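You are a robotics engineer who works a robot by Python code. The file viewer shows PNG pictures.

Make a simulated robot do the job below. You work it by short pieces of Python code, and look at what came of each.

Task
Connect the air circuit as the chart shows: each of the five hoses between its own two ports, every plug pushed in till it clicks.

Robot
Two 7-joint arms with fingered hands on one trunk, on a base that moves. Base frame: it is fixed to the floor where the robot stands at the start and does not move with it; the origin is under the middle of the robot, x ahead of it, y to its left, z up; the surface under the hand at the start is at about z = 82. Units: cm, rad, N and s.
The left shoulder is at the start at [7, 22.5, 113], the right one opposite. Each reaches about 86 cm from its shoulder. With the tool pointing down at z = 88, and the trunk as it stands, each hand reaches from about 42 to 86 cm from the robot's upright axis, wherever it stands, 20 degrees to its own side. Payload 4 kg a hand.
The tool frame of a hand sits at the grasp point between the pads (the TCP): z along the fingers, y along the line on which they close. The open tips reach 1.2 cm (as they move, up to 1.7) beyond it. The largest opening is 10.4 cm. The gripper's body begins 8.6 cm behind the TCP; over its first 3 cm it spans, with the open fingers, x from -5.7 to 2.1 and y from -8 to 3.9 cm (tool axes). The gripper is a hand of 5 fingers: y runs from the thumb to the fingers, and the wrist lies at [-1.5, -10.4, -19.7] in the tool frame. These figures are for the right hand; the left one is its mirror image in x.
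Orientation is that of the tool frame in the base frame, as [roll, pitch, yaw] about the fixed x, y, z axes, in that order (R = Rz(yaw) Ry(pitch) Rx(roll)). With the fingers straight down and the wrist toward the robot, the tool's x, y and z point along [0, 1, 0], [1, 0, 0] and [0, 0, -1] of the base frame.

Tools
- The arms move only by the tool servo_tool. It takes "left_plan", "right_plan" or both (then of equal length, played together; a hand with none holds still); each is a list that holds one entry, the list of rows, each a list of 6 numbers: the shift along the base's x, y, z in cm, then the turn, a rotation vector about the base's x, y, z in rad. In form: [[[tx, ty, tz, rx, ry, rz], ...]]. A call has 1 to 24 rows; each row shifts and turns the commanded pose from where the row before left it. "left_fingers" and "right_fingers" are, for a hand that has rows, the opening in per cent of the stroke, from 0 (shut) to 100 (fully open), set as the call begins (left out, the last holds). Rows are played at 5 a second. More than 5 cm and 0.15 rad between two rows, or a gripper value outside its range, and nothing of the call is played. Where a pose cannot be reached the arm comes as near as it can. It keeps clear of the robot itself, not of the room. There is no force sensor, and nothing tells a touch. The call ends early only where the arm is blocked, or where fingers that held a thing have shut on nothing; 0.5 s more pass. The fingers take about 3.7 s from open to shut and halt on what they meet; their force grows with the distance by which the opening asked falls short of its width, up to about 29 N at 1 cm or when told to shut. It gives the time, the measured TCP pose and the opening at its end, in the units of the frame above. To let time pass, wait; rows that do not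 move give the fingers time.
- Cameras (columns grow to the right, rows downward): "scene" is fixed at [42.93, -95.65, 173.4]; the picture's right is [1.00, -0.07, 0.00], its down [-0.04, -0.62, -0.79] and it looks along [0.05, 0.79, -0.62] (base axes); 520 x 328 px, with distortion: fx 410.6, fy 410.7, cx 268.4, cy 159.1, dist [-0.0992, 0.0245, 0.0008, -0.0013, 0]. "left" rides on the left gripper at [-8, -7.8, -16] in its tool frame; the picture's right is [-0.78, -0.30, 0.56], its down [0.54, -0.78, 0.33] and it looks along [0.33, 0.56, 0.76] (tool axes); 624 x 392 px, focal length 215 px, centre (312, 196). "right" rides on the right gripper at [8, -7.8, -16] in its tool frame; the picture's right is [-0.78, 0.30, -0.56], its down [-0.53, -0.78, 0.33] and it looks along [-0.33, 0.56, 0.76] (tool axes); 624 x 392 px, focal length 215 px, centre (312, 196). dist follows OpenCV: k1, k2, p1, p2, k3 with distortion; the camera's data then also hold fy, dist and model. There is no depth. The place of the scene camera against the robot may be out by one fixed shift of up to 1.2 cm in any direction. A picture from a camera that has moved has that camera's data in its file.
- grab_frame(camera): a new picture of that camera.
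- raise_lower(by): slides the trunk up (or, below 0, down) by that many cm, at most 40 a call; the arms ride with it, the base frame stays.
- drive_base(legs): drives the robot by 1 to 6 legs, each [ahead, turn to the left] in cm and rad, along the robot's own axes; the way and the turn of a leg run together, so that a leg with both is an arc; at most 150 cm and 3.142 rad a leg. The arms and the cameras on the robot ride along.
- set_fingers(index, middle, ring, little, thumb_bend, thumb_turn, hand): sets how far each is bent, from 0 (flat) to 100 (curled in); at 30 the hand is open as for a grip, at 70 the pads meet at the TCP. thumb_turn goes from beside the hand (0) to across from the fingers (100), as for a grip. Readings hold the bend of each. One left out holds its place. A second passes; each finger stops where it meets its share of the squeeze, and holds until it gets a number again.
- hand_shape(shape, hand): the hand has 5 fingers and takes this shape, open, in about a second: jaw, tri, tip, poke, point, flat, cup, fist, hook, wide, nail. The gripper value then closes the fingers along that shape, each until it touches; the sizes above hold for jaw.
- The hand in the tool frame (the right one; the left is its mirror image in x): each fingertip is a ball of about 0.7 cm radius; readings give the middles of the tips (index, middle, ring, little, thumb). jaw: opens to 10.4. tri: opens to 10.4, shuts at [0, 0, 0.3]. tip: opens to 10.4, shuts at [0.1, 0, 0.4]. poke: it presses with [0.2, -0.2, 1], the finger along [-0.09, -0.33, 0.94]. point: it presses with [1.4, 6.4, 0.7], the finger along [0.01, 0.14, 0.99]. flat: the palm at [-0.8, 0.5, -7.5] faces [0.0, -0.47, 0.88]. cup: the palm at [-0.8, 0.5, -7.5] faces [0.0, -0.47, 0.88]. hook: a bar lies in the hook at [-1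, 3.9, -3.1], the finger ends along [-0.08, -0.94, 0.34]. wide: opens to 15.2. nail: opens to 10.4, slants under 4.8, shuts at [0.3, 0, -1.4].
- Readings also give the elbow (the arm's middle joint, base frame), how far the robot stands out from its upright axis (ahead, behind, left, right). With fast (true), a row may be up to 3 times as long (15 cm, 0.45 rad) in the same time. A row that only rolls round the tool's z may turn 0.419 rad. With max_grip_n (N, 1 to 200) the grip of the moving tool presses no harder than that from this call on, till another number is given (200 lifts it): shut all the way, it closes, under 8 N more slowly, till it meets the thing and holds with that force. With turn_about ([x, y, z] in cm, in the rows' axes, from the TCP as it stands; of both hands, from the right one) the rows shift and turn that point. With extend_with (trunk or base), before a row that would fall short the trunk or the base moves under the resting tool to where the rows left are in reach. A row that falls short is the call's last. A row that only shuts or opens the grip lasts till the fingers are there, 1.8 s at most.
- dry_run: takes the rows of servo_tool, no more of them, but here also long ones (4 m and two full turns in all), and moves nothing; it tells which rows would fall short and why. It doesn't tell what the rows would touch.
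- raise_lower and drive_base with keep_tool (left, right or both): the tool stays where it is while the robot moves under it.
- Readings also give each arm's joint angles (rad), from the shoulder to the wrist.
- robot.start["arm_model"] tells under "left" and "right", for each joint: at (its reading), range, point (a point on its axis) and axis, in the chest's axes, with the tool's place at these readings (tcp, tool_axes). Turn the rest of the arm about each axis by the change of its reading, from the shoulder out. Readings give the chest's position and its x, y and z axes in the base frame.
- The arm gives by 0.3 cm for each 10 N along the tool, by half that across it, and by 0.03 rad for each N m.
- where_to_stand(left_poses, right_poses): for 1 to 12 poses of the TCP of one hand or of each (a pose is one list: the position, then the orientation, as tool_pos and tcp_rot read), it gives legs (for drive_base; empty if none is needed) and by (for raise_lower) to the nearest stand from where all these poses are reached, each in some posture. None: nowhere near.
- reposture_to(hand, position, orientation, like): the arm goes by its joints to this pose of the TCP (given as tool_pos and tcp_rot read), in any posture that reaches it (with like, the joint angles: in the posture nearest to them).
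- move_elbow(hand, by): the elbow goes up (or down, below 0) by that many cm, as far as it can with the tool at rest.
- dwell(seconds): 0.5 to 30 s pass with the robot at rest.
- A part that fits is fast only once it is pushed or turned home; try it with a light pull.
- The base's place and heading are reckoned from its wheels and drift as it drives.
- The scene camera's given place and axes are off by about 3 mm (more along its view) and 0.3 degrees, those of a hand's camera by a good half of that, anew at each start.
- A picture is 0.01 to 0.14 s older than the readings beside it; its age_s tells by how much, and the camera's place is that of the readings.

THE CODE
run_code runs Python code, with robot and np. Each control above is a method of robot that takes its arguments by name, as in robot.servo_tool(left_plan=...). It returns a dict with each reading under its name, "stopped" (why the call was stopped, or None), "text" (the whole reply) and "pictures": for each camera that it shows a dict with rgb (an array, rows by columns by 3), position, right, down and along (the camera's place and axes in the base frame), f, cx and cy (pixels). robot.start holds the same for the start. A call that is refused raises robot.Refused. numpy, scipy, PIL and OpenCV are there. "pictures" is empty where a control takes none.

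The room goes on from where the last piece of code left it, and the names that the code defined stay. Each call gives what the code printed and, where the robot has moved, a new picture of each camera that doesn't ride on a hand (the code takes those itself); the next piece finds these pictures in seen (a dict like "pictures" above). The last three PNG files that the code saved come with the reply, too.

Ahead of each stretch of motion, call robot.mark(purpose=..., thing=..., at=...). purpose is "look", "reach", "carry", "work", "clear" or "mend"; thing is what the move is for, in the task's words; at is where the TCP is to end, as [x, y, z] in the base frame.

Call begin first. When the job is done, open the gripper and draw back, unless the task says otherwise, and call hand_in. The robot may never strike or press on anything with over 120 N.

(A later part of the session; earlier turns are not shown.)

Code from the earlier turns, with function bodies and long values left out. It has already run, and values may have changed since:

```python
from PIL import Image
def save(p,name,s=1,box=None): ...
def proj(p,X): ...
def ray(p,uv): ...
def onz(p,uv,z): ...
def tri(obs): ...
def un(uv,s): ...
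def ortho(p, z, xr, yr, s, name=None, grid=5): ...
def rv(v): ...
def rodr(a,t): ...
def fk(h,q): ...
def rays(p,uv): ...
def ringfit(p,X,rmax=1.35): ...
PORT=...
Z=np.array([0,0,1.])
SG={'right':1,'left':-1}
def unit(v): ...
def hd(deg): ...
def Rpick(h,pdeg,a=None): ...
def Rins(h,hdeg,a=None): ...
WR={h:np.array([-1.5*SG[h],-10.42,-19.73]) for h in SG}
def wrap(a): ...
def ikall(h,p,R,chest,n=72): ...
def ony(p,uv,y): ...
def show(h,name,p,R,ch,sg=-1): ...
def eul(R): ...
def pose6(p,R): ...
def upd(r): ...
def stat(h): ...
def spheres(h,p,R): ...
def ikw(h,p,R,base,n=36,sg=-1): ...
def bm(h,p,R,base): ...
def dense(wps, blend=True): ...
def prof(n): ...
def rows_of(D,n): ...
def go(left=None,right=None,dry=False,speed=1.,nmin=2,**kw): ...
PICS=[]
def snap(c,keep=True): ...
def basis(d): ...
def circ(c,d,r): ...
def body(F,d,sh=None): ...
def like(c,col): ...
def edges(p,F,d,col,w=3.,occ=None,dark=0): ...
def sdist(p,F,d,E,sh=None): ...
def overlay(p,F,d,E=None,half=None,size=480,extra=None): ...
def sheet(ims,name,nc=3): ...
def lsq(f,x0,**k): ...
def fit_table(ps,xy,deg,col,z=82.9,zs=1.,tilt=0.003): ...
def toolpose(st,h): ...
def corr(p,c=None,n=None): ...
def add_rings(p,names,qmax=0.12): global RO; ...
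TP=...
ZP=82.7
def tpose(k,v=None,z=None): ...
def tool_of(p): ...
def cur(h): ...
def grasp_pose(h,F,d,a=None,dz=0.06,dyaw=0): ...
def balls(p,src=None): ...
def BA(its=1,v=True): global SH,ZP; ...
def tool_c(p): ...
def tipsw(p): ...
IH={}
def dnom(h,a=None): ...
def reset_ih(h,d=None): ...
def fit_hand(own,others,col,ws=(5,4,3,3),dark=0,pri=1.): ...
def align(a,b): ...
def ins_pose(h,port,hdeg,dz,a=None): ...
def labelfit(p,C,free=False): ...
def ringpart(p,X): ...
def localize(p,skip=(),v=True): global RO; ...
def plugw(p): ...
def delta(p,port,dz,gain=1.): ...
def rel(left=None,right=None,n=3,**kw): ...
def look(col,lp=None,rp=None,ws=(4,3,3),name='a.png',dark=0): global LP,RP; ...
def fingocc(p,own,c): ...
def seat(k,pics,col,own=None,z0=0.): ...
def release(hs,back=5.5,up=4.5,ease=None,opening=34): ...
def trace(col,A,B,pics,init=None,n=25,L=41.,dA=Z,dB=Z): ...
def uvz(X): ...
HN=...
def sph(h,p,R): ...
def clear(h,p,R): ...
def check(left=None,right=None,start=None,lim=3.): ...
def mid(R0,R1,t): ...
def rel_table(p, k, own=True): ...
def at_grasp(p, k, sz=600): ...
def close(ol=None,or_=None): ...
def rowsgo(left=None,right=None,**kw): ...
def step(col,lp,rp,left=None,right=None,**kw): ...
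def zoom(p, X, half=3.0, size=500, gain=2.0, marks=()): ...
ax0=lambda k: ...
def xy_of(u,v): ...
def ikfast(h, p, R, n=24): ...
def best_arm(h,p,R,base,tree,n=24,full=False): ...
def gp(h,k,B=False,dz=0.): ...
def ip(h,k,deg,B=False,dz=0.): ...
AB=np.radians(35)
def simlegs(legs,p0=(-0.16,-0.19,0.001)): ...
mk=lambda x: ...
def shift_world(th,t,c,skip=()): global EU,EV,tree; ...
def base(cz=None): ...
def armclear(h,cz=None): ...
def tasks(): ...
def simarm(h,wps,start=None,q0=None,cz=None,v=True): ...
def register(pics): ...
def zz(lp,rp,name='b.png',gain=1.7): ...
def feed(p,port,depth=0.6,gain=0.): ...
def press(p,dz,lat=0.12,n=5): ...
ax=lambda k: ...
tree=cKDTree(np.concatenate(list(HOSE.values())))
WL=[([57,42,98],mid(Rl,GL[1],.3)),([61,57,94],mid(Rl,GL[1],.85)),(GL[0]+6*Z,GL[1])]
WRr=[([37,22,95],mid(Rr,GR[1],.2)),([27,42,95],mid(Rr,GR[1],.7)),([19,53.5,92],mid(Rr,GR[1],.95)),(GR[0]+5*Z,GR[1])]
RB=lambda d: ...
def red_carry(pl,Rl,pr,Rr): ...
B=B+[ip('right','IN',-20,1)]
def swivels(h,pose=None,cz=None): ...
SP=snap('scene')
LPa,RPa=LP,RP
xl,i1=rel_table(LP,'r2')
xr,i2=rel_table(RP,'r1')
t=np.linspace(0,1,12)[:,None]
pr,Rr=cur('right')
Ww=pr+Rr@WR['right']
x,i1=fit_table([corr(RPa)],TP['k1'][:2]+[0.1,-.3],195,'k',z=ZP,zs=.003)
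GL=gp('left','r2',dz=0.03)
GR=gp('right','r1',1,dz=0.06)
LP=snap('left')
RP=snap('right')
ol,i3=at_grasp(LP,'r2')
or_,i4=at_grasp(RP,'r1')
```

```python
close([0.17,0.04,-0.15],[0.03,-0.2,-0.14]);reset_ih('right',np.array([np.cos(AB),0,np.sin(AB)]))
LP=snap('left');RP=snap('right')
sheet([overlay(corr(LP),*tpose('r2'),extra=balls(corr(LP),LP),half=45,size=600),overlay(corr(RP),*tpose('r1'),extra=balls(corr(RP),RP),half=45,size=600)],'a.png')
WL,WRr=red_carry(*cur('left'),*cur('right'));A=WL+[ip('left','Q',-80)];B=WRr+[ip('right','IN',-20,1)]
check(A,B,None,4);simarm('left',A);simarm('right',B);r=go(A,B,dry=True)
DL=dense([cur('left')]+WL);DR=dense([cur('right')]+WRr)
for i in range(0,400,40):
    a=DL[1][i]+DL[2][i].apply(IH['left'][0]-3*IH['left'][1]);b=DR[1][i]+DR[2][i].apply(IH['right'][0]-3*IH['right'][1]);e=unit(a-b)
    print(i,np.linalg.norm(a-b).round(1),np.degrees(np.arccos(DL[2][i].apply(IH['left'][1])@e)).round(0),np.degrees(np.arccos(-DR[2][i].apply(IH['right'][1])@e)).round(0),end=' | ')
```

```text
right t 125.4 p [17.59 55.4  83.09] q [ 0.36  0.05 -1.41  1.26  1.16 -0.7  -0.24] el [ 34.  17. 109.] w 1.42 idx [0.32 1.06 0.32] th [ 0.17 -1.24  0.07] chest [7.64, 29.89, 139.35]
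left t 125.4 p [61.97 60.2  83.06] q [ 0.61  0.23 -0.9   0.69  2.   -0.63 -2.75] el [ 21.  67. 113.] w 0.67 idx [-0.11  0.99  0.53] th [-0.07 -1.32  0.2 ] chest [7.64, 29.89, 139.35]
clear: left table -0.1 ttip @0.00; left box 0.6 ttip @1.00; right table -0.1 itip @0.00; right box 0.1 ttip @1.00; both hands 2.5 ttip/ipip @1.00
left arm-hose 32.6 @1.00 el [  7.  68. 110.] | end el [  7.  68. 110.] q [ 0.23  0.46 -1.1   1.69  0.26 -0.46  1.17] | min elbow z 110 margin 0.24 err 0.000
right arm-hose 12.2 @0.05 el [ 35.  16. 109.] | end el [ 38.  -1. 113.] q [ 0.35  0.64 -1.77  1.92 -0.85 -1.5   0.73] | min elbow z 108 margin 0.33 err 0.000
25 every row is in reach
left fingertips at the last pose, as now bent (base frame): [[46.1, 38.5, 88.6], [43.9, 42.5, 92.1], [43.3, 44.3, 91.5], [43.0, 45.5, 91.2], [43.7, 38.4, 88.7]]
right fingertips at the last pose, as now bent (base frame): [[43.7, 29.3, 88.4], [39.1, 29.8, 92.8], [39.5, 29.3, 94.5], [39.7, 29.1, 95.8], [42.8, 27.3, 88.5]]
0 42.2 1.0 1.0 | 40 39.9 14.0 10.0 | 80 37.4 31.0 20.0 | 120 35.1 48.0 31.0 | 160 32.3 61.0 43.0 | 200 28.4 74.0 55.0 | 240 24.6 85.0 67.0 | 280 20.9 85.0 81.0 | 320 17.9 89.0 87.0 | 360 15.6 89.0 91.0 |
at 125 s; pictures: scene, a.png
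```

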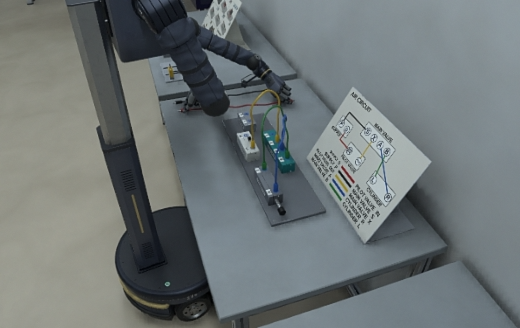

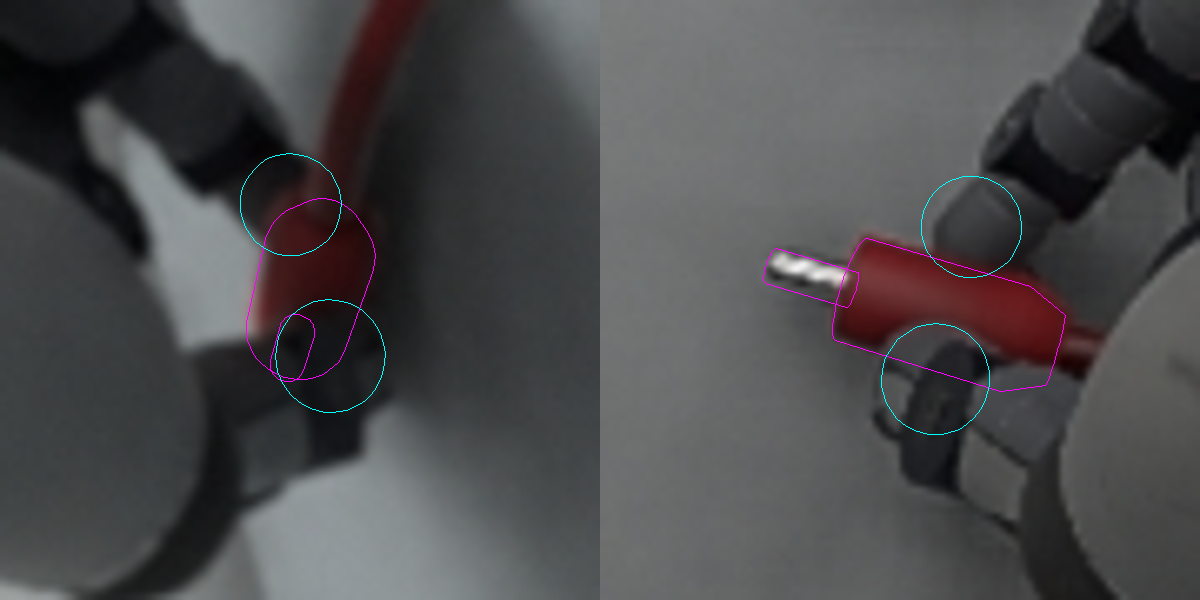

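```python
import inspect
for w in WL: print(np.round(w[0],1))
for w in WRr: print(np.round(w[0],1))
print(stat('left')); print(stat('right'))
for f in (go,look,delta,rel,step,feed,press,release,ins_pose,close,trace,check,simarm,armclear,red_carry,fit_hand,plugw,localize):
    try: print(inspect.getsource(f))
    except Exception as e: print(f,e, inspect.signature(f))
```

```text
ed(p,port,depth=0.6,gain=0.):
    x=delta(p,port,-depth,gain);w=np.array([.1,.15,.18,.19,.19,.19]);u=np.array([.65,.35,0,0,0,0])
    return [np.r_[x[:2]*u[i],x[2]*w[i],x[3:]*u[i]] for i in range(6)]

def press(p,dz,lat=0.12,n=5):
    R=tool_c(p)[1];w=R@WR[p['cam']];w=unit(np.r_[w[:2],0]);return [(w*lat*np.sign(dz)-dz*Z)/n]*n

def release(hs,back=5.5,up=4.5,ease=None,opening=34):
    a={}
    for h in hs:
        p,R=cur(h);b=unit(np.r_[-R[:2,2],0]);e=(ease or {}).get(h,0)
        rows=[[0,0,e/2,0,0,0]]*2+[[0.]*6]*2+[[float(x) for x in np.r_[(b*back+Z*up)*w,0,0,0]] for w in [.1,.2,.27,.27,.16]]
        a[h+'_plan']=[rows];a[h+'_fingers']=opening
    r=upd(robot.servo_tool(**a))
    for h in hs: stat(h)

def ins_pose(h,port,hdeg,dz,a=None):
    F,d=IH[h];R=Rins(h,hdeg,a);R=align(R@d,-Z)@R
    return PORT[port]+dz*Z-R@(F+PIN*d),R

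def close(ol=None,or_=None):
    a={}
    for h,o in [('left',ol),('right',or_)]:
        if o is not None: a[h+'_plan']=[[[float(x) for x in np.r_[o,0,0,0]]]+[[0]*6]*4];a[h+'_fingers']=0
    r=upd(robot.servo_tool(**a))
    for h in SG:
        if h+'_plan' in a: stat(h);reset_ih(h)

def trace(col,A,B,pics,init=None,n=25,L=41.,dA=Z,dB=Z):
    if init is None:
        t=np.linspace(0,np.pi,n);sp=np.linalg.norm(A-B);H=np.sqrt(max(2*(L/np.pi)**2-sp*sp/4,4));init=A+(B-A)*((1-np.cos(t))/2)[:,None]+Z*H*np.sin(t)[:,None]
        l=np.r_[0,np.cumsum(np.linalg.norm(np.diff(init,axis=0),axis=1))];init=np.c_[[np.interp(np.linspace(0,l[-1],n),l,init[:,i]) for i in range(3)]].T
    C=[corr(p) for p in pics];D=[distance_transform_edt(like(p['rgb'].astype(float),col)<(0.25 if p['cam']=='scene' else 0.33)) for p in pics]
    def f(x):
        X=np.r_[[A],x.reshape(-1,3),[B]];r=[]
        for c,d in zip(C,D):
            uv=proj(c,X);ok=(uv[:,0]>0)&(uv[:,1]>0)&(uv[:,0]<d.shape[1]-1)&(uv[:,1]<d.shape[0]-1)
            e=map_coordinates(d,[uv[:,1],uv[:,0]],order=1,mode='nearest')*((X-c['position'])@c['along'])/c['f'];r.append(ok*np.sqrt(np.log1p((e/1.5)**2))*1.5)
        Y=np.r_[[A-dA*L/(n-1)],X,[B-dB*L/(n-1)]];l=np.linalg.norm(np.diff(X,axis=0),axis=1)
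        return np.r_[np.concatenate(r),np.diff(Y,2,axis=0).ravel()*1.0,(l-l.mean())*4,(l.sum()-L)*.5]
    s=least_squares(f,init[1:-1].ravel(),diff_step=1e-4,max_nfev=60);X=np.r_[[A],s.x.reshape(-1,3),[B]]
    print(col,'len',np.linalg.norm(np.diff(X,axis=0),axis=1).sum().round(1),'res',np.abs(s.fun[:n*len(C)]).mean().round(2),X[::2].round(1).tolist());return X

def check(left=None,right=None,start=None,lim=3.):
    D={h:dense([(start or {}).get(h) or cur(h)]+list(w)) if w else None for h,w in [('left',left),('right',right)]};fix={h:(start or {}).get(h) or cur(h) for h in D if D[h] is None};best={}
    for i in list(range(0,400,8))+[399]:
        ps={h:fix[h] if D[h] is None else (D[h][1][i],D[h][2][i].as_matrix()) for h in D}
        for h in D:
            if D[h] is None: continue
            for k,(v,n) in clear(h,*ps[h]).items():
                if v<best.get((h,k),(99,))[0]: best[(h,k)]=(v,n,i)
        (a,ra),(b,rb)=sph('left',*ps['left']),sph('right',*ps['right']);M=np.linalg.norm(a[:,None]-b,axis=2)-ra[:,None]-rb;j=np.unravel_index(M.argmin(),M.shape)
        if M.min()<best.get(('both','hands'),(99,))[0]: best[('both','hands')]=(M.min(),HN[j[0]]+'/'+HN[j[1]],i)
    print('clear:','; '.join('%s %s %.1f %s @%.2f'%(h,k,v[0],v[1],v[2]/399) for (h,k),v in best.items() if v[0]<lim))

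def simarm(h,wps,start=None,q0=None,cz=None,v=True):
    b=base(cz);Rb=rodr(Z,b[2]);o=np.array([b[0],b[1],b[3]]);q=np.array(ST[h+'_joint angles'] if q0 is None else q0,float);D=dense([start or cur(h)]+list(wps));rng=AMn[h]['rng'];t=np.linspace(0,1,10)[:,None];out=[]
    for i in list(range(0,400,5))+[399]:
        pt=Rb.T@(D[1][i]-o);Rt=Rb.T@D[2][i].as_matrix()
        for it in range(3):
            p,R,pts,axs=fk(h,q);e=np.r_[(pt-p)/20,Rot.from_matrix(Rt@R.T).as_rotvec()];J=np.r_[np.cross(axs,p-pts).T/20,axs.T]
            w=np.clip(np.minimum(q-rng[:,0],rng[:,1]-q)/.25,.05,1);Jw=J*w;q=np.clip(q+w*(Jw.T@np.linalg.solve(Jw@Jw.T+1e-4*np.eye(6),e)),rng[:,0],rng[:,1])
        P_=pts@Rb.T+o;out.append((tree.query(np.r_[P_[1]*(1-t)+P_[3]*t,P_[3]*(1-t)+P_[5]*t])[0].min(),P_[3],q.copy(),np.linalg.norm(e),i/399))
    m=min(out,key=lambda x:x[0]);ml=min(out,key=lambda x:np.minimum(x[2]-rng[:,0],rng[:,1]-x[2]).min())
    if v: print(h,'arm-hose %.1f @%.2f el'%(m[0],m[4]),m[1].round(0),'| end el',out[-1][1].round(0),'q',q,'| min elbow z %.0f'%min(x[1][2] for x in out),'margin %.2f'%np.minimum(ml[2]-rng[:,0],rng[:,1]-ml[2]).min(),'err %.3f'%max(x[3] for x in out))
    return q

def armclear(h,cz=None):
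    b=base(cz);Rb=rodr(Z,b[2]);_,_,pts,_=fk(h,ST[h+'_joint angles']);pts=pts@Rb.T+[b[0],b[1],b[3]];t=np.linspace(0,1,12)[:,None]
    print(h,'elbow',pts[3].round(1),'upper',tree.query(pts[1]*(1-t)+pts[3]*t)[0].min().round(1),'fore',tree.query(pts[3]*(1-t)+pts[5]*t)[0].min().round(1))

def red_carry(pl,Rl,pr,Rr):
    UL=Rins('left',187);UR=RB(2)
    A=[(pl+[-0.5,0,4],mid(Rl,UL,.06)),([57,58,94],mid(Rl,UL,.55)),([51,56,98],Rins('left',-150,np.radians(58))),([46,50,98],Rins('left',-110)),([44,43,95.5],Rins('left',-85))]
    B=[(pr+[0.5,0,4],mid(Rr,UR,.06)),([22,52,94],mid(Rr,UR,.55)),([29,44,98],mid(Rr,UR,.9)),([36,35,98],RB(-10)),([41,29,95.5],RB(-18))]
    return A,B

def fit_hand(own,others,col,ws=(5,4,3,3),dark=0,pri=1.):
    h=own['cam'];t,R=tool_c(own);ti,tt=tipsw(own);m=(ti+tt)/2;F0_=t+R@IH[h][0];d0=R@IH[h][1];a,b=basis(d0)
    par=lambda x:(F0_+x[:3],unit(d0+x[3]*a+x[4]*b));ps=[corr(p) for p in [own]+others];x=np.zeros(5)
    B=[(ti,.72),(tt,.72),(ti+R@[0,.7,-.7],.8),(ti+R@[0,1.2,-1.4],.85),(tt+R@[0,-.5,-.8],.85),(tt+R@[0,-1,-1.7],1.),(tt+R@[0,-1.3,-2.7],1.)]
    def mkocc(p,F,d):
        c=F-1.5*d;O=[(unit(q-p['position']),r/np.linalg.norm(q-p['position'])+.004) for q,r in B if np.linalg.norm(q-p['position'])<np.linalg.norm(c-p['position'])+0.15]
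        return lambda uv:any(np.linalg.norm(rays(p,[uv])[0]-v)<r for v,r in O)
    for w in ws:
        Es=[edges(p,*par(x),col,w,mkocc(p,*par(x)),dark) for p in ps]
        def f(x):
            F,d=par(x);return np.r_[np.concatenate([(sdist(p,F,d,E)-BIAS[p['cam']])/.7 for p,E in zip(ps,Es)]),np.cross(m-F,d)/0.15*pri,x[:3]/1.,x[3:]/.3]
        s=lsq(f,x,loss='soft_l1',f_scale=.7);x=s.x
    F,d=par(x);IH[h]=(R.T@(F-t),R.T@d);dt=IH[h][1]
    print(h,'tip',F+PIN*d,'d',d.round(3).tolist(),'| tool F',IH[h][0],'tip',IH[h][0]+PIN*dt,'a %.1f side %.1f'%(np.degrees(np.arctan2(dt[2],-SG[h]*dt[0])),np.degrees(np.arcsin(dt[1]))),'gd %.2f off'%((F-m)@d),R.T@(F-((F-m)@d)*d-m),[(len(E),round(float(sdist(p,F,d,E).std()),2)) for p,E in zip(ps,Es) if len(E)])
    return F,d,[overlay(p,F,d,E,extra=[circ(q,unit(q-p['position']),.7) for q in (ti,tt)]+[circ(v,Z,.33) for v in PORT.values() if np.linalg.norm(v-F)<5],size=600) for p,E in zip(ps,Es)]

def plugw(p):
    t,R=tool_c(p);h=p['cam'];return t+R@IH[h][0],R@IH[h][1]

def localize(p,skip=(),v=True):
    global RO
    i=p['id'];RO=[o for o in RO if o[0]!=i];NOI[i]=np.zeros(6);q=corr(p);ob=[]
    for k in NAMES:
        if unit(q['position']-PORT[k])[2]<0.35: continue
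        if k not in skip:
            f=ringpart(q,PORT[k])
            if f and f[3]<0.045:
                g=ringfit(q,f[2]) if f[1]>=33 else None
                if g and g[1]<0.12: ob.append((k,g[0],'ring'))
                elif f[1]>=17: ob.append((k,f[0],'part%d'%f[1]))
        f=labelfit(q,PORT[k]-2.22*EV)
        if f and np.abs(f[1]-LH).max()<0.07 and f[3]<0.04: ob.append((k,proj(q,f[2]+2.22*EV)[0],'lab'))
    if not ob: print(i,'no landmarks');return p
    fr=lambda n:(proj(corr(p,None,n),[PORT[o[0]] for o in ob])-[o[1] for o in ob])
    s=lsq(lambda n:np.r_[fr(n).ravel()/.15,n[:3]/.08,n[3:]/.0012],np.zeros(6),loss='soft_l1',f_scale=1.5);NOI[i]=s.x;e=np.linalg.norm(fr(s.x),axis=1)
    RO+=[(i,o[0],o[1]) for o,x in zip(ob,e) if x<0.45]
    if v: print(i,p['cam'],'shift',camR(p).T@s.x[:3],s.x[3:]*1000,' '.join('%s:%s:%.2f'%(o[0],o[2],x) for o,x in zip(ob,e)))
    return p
at 125 s; pictures: none, as the robot has not moved
```

```python
for w in WL: print(np.round(w[0],1))
for w in WRr: print(np.round(w[0],1))
stat('left');stat('right')
```

```text
[61.5 60.2 87.1]
[57 58 94]
[51 56 98]
[46 50 98]
[44.  43.  95.5]
[18.1 55.4 87.1]
[22 52 94]
[29 44 98]
[36 35 98]
[41.  29.  95.5]
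left t 125.4 p [61.97 60.2  83.06] q [ 0.61  0.23 -0.9   0.69  2.   -0.63 -2.75] el [ 21.  67. 113.] w 0.67 idx [-0.11  0.99  0.53] th [-0.07 -1.32  0.2 ] chest [7.64, 29.89, 139.35]
right t 125.4 p [17.59 55.4  83.09] q [ 0.36  0.05 -1.41  1.26  1.16 -0.7  -0.24] el [ 34.  17. 109.] w 1.42 idx [0.32 1.06 0.32] th [ 0.17 -1.24  0.07] chest [7.64, 29.89, 139.35]
at 125 s; pictures: none, as the robot has not moved
```

```python
robot.mark(purpose='carry',thing='red hose, to supply Q and pilot valve IN',at=[44,43,95.5])
go(WL,WRr,speed=0.8)
look('r','-','-',ws=(5,4,3,3))
```

```text
left err [0.34 0.17 0.05] [-0.007, 0.007, -0.007]
left t 132.1 p [44.21 43.24 95.36] q [ 0.44  0.67 -1.22  1.88  0.52 -0.49  1.14] el [  9.  76. 115.] w 0.57 idx [-0.81  0.95  0.52] th [-0.06 -1.37  0.27] chest [7.71, 30.05, 139.39]
right err [ 0.19 -0.35 -0.25] [-0.004, 0.0, -0.005]
right t 132.1 p [41.19 28.64 95.24] q [ 0.33  0.7  -1.77  2.16 -0.88 -1.59  0.57] el [ 38.  -3. 115.] w 1.46 idx [0.2  0.91 0.28] th [ 0.08 -1.34  0.18] chest [7.71, 30.05, 139.39]
107 left shift [ 0.01 -0.16 -0.04] [0.12 0.05 0.38] P:lab:0.04 Q:part36:0.17 Q:lab:0.10 S:lab:0.12 X:lab:0.05 IN:part22:0.03
108 right shift [-0.04  0.1   0.01] [-0.43 -0.22 -0.38] P:lab:0.04 IN:part29:0.03
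left tip [43.94 42.07 92.88] d [-0.118, -0.16, -0.98] | tool F [ 0.27 -0.21  1.45] tip [ 0.92 -0.35  2.45] a 56.5 side -7.1 gd 1.26 off [0.01 0.16 0.02] [(40, 0.43), (48, 0.7)]
right tip [41.76 28.4  92.38] d [0.083, -0.003, -0.997] | tool F [ 1.03 -0.18  1.47] tip [ 1.95 -0.15  2.23] a 140.5 side 1.5 gd 1.47 off [-0.25 -0.01  0.3 ] [(42, 0.17), (6, 0.13)]
at 133 s; pictures: scene, a.png
```

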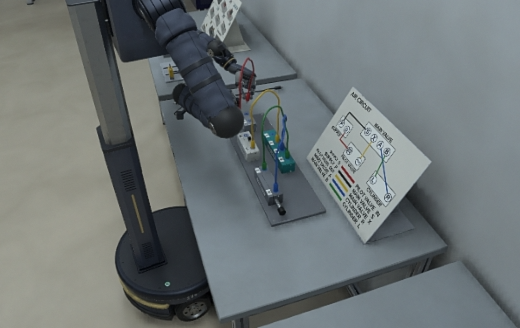

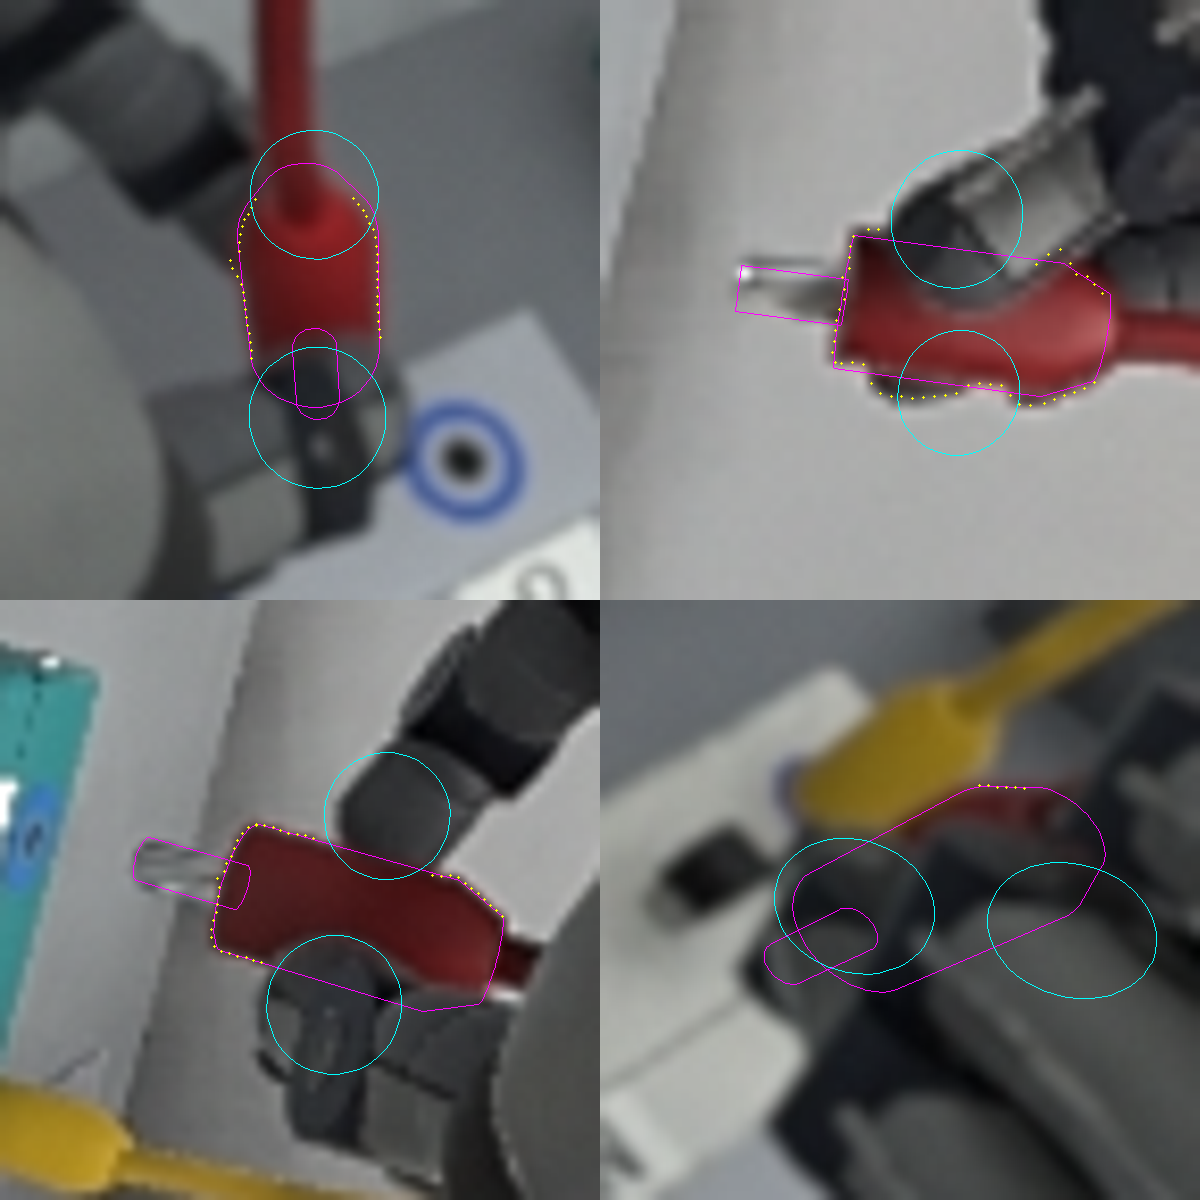

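```python
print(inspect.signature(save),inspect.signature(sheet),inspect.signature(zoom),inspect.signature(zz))
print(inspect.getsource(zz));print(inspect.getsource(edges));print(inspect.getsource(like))
from PIL import Image
def both(name='b.png',s=2):
    Image.fromarray(np.concatenate([LP['rgb'],RP['rgb']],0).astype(np.uint8)).resize((624*s,784*s),Image.BICUBIC).save(name)
both()
HL=ins_pose('left','Q',-80,0.7);HR=ins_pose('right','IN',-20+180,0.7,np.pi-AB)
print(HL[0],HR[0])
check([HL],[HR],lim=5);simarm('left',[HL]);simarm('right',[HR])
SL=ins_pose('left','Q',-80,-1.2);SR=ins_pose('right','IN',-20+180,-1.2,np.pi-AB)
check([SL],[SR],lim=5)
```

```text
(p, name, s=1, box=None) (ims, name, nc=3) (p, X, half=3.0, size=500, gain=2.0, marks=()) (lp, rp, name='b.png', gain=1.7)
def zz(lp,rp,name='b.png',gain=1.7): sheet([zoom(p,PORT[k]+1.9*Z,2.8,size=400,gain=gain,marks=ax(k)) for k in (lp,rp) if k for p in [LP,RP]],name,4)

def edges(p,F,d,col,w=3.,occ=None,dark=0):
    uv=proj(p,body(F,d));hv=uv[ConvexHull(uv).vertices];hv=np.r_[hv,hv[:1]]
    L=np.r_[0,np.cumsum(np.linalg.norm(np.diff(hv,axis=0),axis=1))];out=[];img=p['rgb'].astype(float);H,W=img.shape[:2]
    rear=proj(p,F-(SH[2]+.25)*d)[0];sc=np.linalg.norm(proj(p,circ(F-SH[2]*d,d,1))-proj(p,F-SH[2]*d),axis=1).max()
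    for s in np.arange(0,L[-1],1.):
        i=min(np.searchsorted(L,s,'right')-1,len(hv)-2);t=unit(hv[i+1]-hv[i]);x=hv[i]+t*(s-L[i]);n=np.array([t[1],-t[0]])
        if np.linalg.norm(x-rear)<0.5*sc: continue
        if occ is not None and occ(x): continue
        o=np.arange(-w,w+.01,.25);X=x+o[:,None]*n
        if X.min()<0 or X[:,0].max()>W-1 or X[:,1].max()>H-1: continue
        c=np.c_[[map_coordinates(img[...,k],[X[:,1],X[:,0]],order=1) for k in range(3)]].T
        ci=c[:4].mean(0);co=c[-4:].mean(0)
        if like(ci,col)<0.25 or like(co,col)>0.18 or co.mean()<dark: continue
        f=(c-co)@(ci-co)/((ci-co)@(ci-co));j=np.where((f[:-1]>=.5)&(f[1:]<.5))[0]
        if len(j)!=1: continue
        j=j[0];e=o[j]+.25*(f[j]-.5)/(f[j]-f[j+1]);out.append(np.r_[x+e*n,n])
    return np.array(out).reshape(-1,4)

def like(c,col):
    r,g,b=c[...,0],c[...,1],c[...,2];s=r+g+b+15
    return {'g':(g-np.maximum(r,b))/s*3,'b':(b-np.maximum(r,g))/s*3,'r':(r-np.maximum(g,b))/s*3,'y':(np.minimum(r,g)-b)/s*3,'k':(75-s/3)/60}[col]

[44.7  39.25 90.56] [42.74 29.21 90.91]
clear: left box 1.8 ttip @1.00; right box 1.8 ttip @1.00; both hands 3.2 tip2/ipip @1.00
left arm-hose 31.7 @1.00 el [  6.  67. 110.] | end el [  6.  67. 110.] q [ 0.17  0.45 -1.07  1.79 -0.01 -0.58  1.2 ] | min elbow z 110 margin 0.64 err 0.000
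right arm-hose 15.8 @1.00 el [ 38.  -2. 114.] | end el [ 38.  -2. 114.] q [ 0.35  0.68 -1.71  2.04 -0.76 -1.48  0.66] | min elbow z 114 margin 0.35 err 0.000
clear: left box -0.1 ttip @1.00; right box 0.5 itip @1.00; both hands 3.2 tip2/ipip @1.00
at 134 s; pictures: b.png
```

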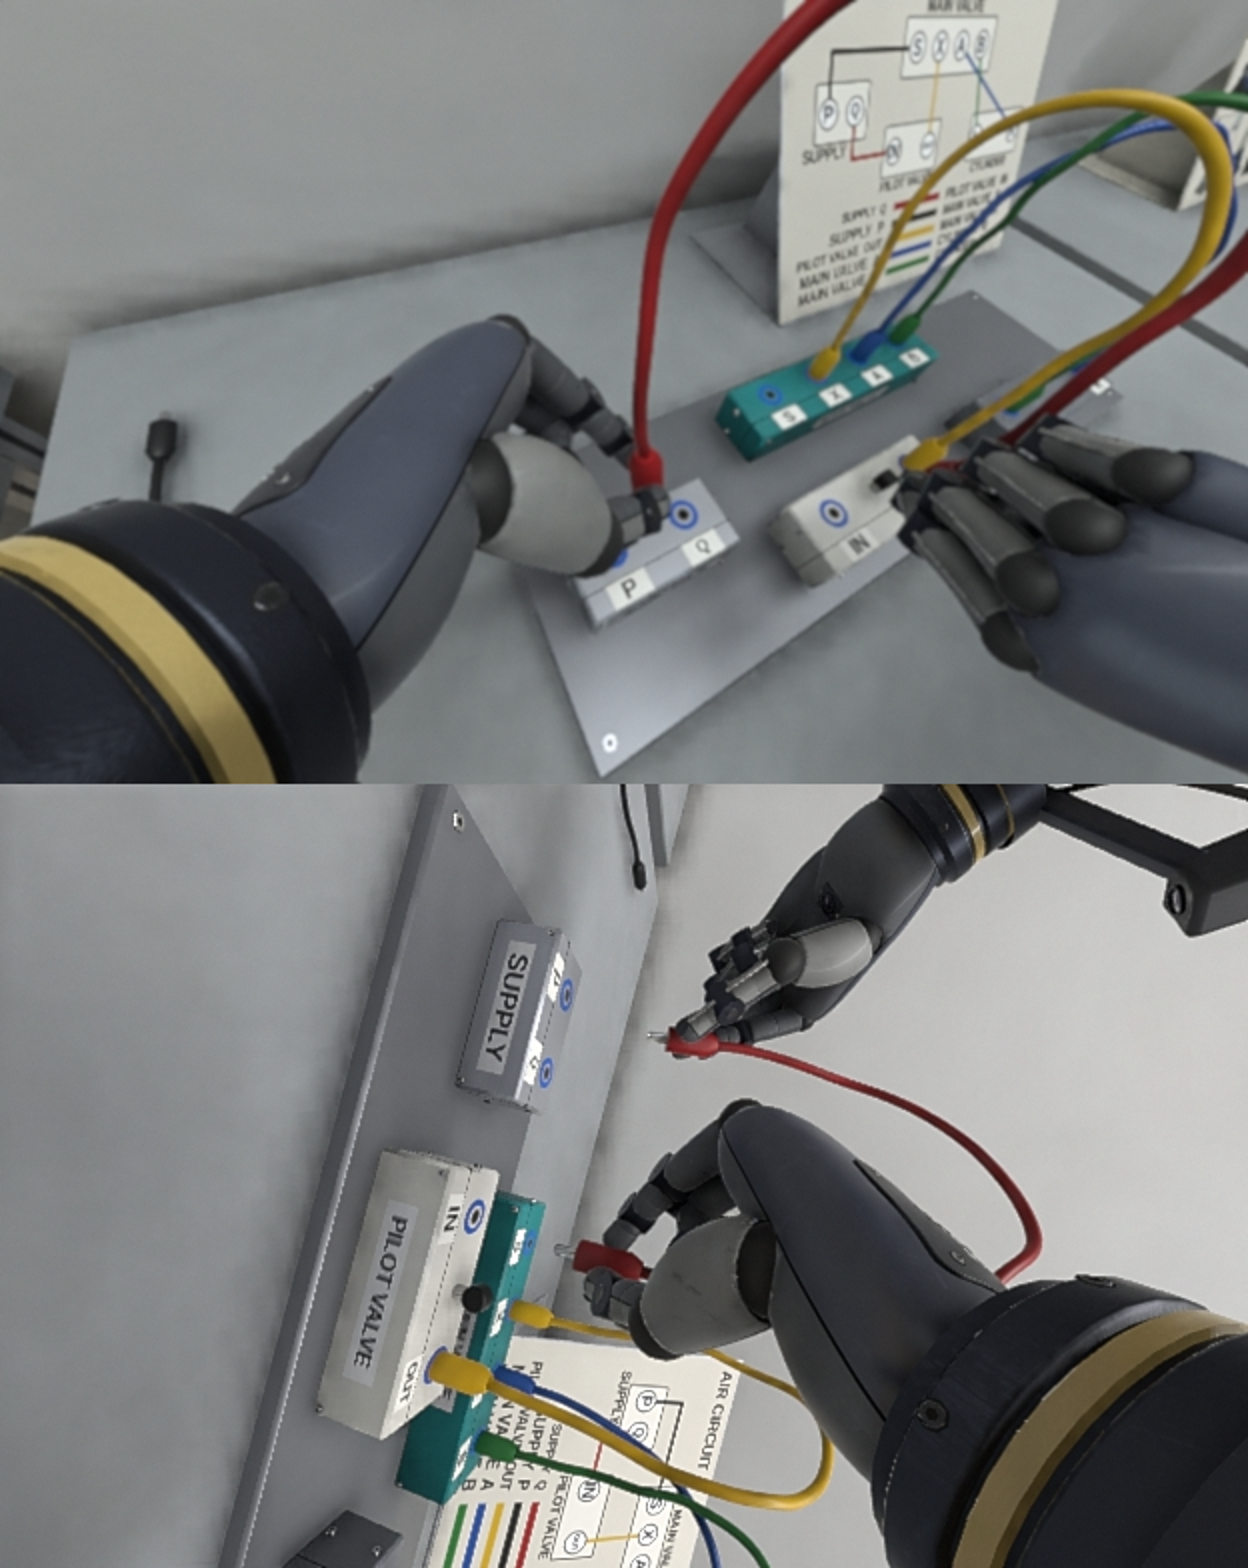

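```python
F,d,i1=fit_hand(LP,[RP],'r',(2.5,2,2),0,0.3)
F,d,i2=fit_hand(RP,[LP],'r',(3,2.5,2.5),0,1)
sheet(i1+i2,'a.png',2)
```

```text
left tip [43.82 42.09 92.92] d [-0.143, -0.158, -0.977] | tool F [ 0.27 -0.3   1.41] tip [ 0.93 -0.47  2.4 ] a 56.3 side -8.5 gd 1.23 off [0.02 0.1  0.  ] [(39, 0.17), (41, 0.45)]
right tip [41.76 28.4  92.38] d [0.084, -0.003, -0.996] | tool F [ 1.03 -0.18  1.47] tip [ 1.95 -0.15  2.23] a 140.4 side 1.5 gd 1.47 off [-0.25 -0.01  0.3 ] [(42, 0.16), (6, 0.08)]
at 134 s; pictures: a.png
```

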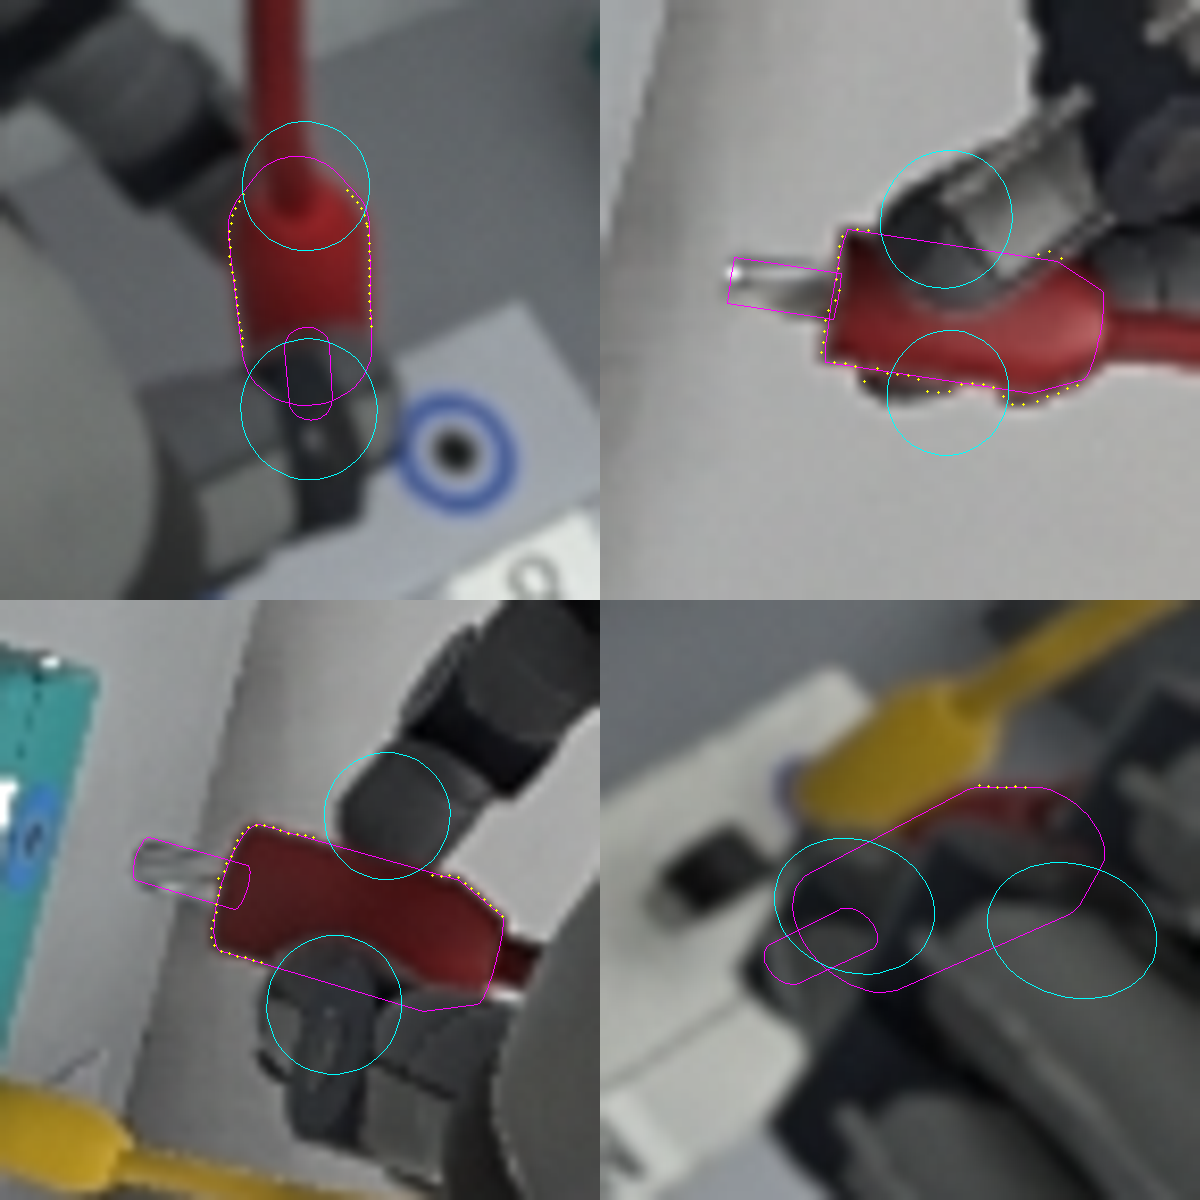

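```python
print(HN)
def camat(h,pose): return pose[0]+pose[1]@np.array([8*SG[h],-7.8,-16])
def vis(c,X,S):
    a,r=S;u=unit(c-X);t=np.clip((a-X)@u,0,np.linalg.norm(c-X)-4);dd=np.linalg.norm(a-X-t[:,None]*u,axis=1)-r;j=dd.argmin();return round(float(dd[j]),2),HN[j]
for hr in [-10,-20]:
  HR=ins_pose('right','IN',hr+180,0.7,np.pi-AB);cr=camat('right',HR)
  for hl in [-80,-100,-115,-130,-145]:
    HL=ins_pose('left','Q',hl,0.7);c=camat('left',HL)
    print(hr,hl,c.round(0),'L->IN',vis(c,PORT['IN']+.8*Z,sph('right',*HR)),vis(c,PORT['IN'],sph('right',*HR)),vis(c,PORT['IN']+.8*Z,sph('left',*HL)),'R->Q',cr.round(0),vis(cr,PORT['Q']+.8*Z,sph('left',*HL)),vis(cr,PORT['Q']+.8*Z,sph('right',*HR)));check([HL],[HR],lim=4)
    if hr==-20: simarm('left',[HL])
```

```text
['cam', 'wrist', 'flange', 'palm', 'thbase', 'mcp1', 'mcp4', 'dip2', 'dip3', 'dip4', 'pip3', 'pip4', 'pip2', 'itip', 'ttip', 'idip', 'ipip', 'tip2', 'tmp', 'stalk']
-10 -80 [ 34.  40. 107.] L->IN (0.16, 'pip2') (0.34, 'pip2') (3.49, 'cam') R->Q [24. 25. 95.] (1.03, 'ttip') (2.22, 'ipip')
clear: left box 1.7 ttip @1.00; right box 1.6 ttip @1.00; both hands 3.5 tip2/ipip @1.00
-10 -100 [ 35.  43. 107.] L->IN (-0.01, 'pip2') (-0.1, 'ipip') (3.55, 'cam') R->Q [24. 25. 95.] (1.58, 'ttip') (2.22, 'ipip')
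clear: left box 1.7 ttip @1.00; right box 1.6 ttip @1.00
-10 -115 [ 37.  46. 107.] L->IN (-0.06, 'ipip') (-0.4, 'ipip') (3.59, 'cam') R->Q [24. 25. 95.] (1.9, 'ttip') (2.22, 'ipip')
clear: left box 1.7 ttip @1.00; right box 1.6 ttip @1.00
-10 -130 [ 39.  47. 107.] L->IN (-0.46, 'idip') (-0.68, 'idip') (3.62, 'cam') R->Q [24. 25. 95.] (2.11, 'ttip') (2.22, 'ipip')
clear: left box 1.7 ttip @1.00; right box 1.6 ttip @1.00
-10 -145 [ 41.  49. 107.] L->IN (-0.46, 'idip') (-0.51, 'idip') (3.65, 'cam') R->Q [24. 25. 95.] (2.2, 'ttip') (2.22, 'ipip')
clear: left box 1.7 ttip @1.00; right box 1.6 ttip @1.00
-20 -80 [ 34.  40. 107.] L->IN (0.76, 'pip2') (0.69, 'mcp1') (3.49, 'cam') R->Q [24. 28. 95.] (0.79, 'ttip') (2.86, 'ipip')
clear: left box 1.7 ttip @1.00; right box 1.8 ttip @1.00; both hands 3.2 tip2/ipip @1.00
left arm-hose 31.8 @1.00 el [  5.  67. 109.] | end el [  5.  67. 109.] q [ 0.15  0.44 -1.06  1.78 -0.03 -0.55  1.2 ] | min elbow z 109 margin 0.64 err 0.000
-20 -100 [ 35.  43. 107.] L->IN (0.41, 'pip2') (0.53, 'ipip') (3.55, 'cam') R->Q [24. 28. 95.] (1.37, 'ttip') (2.86, 'ipip')
clear: left box 1.7 ttip @1.00; right box 1.8 ttip @1.00; both hands 3.9 ttip/ipip @1.00
left arm-hose 34.0 @1.00 el [ 14.  74. 115.] | end el [ 14.  74. 115.] q [ 0.57  0.55 -1.44  1.67  0.52 -0.31  0.9 ] | min elbow z 115 margin 0.64 err 0.000
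-20 -115 [ 37.  46. 107.] L->IN (0.03, 'ipip') (-0.26, 'ipip') (3.59, 'cam') R->Q [24. 28. 95.] (1.75, 'ttip') (2.86, 'ipip')
clear: left box 1.7 ttip @1.00; right box 1.8 ttip @1.00
left arm-hose 34.8 @1.00 el [ 25.  75. 124.] | end el [ 25.  75. 124.] q [ 1.08  0.44 -2.08  1.54  1.    0.06  0.76] | min elbow z 116 margin 0.49 err 0.000
-20 -130 [ 39.  47. 107.] L->IN (-0.35, 'ipip') (-0.73, 'ipip') (3.62, 'cam') R->Q [24. 28. 95.] (2.02, 'ttip') (2.86, 'ipip')
clear: left box 1.7 ttip @1.00; right box 1.8 ttip @1.00
left arm-hose 34.3 @1.00 el [ 32.  70. 130.] | end el [ 32.  70. 130.] q [ 1.34  0.17 -2.5   1.37  0.83  0.43  1.14] | min elbow z 116 margin 0.07 err 0.000
-20 -145 [ 41.  49. 107.] L->IN (-0.45, 'idip') (-0.48, 'idip') (3.65, 'cam') R->Q [24. 28. 95.] (2.17, 'ttip') (2.86, 'ipip')
clear: left box 1.7 ttip @1.00; right box 1.8 ttip @1.00; both hands 3.6 itip/idip @1.00
left arm-hose 32.8 @1.00 el [ 34.  66. 130.] | end el [ 34.  66. 130.] q [ 1.33  0.06 -2.53  1.17  0.45  0.66  1.43] | min elbow z 116 margin 0.03 err 0.000
at 134 s; pictures: none, as the robot has not moved
```

```python
HL=ins_pose('left','Q',-78,0.7);HR=ins_pose('right','IN',-23+180,0.7,np.pi-AB)
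check([HL],[HR],lim=4)
robot.mark(purpose='carry',thing='red hose plugs, over supply Q and pilot valve IN',at=[float(x) for x in HL[0]])
go([HL],[HR],nmin=6)
look('r','Q','IN',ws=(4,3,2.5,2.5));zz('Q','IN')
```

```text
clear: left box 1.7 ttip @1.00; right box 1.9 ttip @1.00; both hands 3.0 tip2/ipip @1.00
left err [ 0.16 -0.01  0.03] [0.003, -0.005, 0.004]
left t 136.2 p [44.9  39.2  90.59] q [ 0.1   0.41 -1.02  1.79 -0.1  -0.57  1.22] el [  5.  66. 109.] w 0.58 idx [-0.09  0.9   0.47] th [-0.12 -1.35  0.37] chest [7.7, 30.05, 139.32]
right err [-0.    0.1   0.12] [0.0, -0.0, -0.002]
right t 136.2 p [42.75 29.33 91.03] q [ 0.34  0.65 -1.71  2.04 -0.75 -1.54  0.67] el [ 38.  -1. 113.] w 1.46 idx [0.2  0.91 0.28] th [ 0.08 -1.34  0.18] chest [7.7, 30.05, 139.32]
109 left shift [ 0.08 -0.01  0.02] [-0.08 -0.7  -2.27] P:lab:0.52 Q:lab:0.13 S:ring:0.09 S:lab:0.05 X:lab:0.12
110 right shift [-0.01 -0.01 -0.04] [-0.01  0.18 -0.03] IN:part20:0.01
left tip [43.99 37.97 88.18] d [-0.146, -0.117, -0.982] | tool F [-0.1  -1.08  1.42] tip [ 0.44 -1.46  2.42] a 61.4 side -18.4 gd 1.11 off [-0.5  -0.51  0.08] [(29, 0.49), (42, 0.34)]
   >> Q tip off [-0.77 -0.7   0.89] face off [-0.6  -0.56  2.06] lean 10.8
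right tip [43.19 28.99 88.14] d [0.133, 0.032, -0.991] | tool F [ 1.02 -0.18  1.37] tip [ 1.85 -0.05  2.23] a 134.1 side 6.2 gd 1.43 off [-0.11 -0.12  0.12] [(56, 0.21)]
   >> IN tip off [0.08 0.16 0.85] face off [-0.08  0.12  2.04] lean 7.9
at 137 s; pictures: scene, a.png, b.png
```

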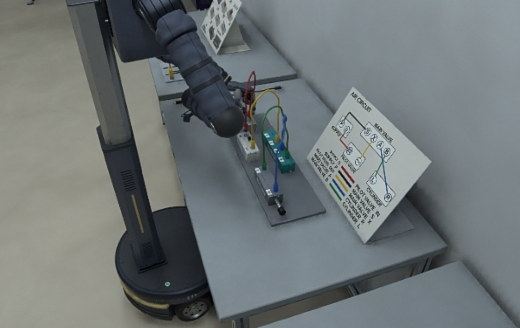

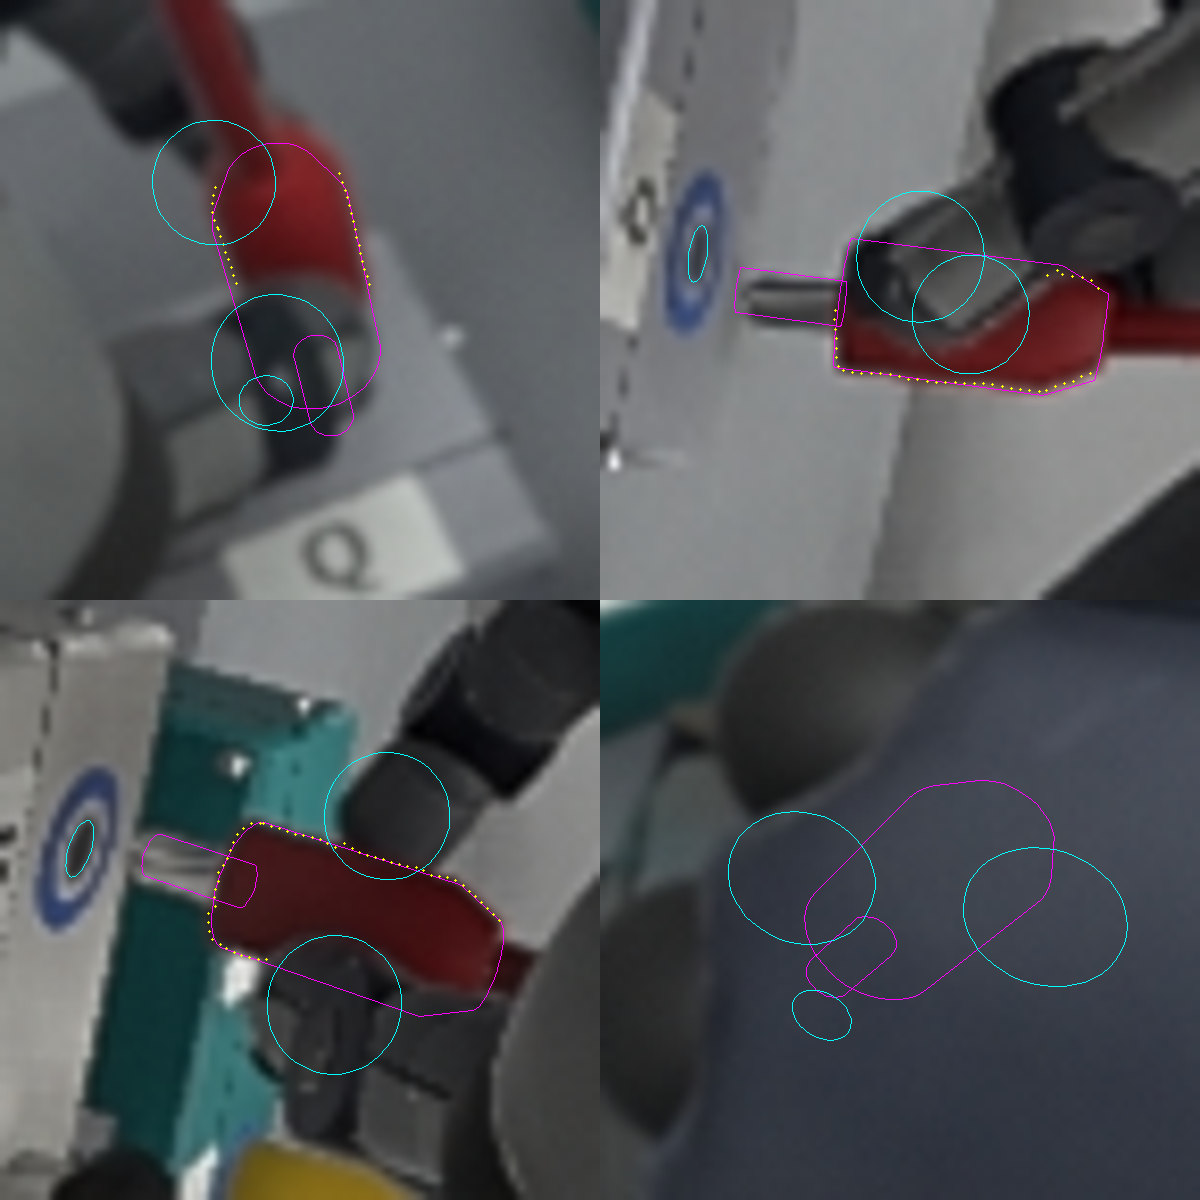

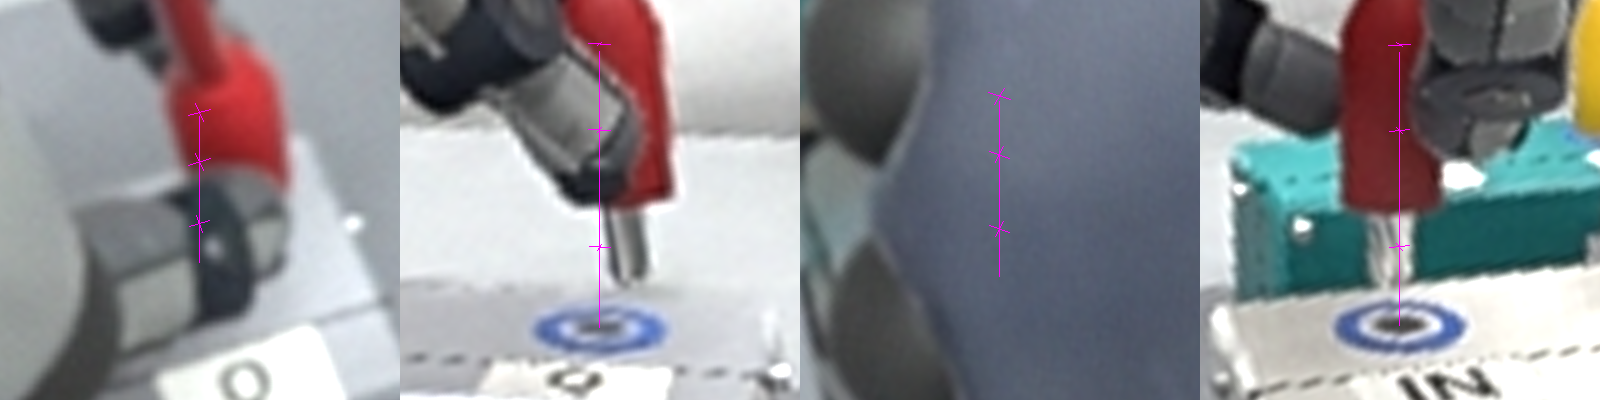

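```python
print([(p['id'],p['cam']) for p in PICS[-8:]] if isinstance(PICS,list) else list(PICS)[-8:])
PP={p['id']:p for p in (PICS if isinstance(PICS,list) else PICS.values())}
def crop(p,b,s=6,g=1.6): return Image.fromarray(np.clip(p['rgb'].astype(float)*g,0,255).astype(np.uint8)).crop(b).resize(((b[2]-b[0])*s,(b[3]-b[1])*s),Image.BICUBIC)
ls=[p for p in PP.values() if p['cam']=='left'][-3:]
im=Image.new('RGB',(1800,600))
for i,p in enumerate(ls): im.paste(crop(p,(270,185,370,285)),(600*i,0));print(p['id'],p['st']['left_fingertips'],{k:v for k,v in p['st'].items() if k.startswith('left') and ('bend' in k or 'finger' in k and 'tips' not in k)})
im.save('a.png');both()
```

```text
[(103, 'left'), (104, 'right'), (105, 'left'), (106, 'right'), (107, 'left'), (108, 'right'), (109, 'left'), (110, 'right')]
105 [[-0.11, 0.99, 0.53], [0.81, -0.44, -5.02], [2.38, -0.66, -5.86], [3.56, -0.69, -6.41], [-0.07, -1.32, 0.2]] {'left_bend': [65.0, 95.0, 97.0, 98.0, 65.0, 100.0]}
107 [[-0.81, 0.95, 0.52], [0.74, -0.18, -6.0], [2.51, -0.39, -6.57], [3.69, -0.55, -7.14], [-0.06, -1.37, 0.27]] {'left_bend': [65.0, 100.0, 100.0, 100.0, 66.0, 100.0]}
109 [[-0.09, 0.9, 0.47], [0.74, -0.18, -6.0], [2.51, -0.39, -6.57], [3.69, -0.55, -7.14], [-0.12, -1.35, 0.37]] {'left_bend': [66.0, 100.0, 100.0, 100.0, 65.0, 100.0]}
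at 137 s; pictures: a.png, b.png
```

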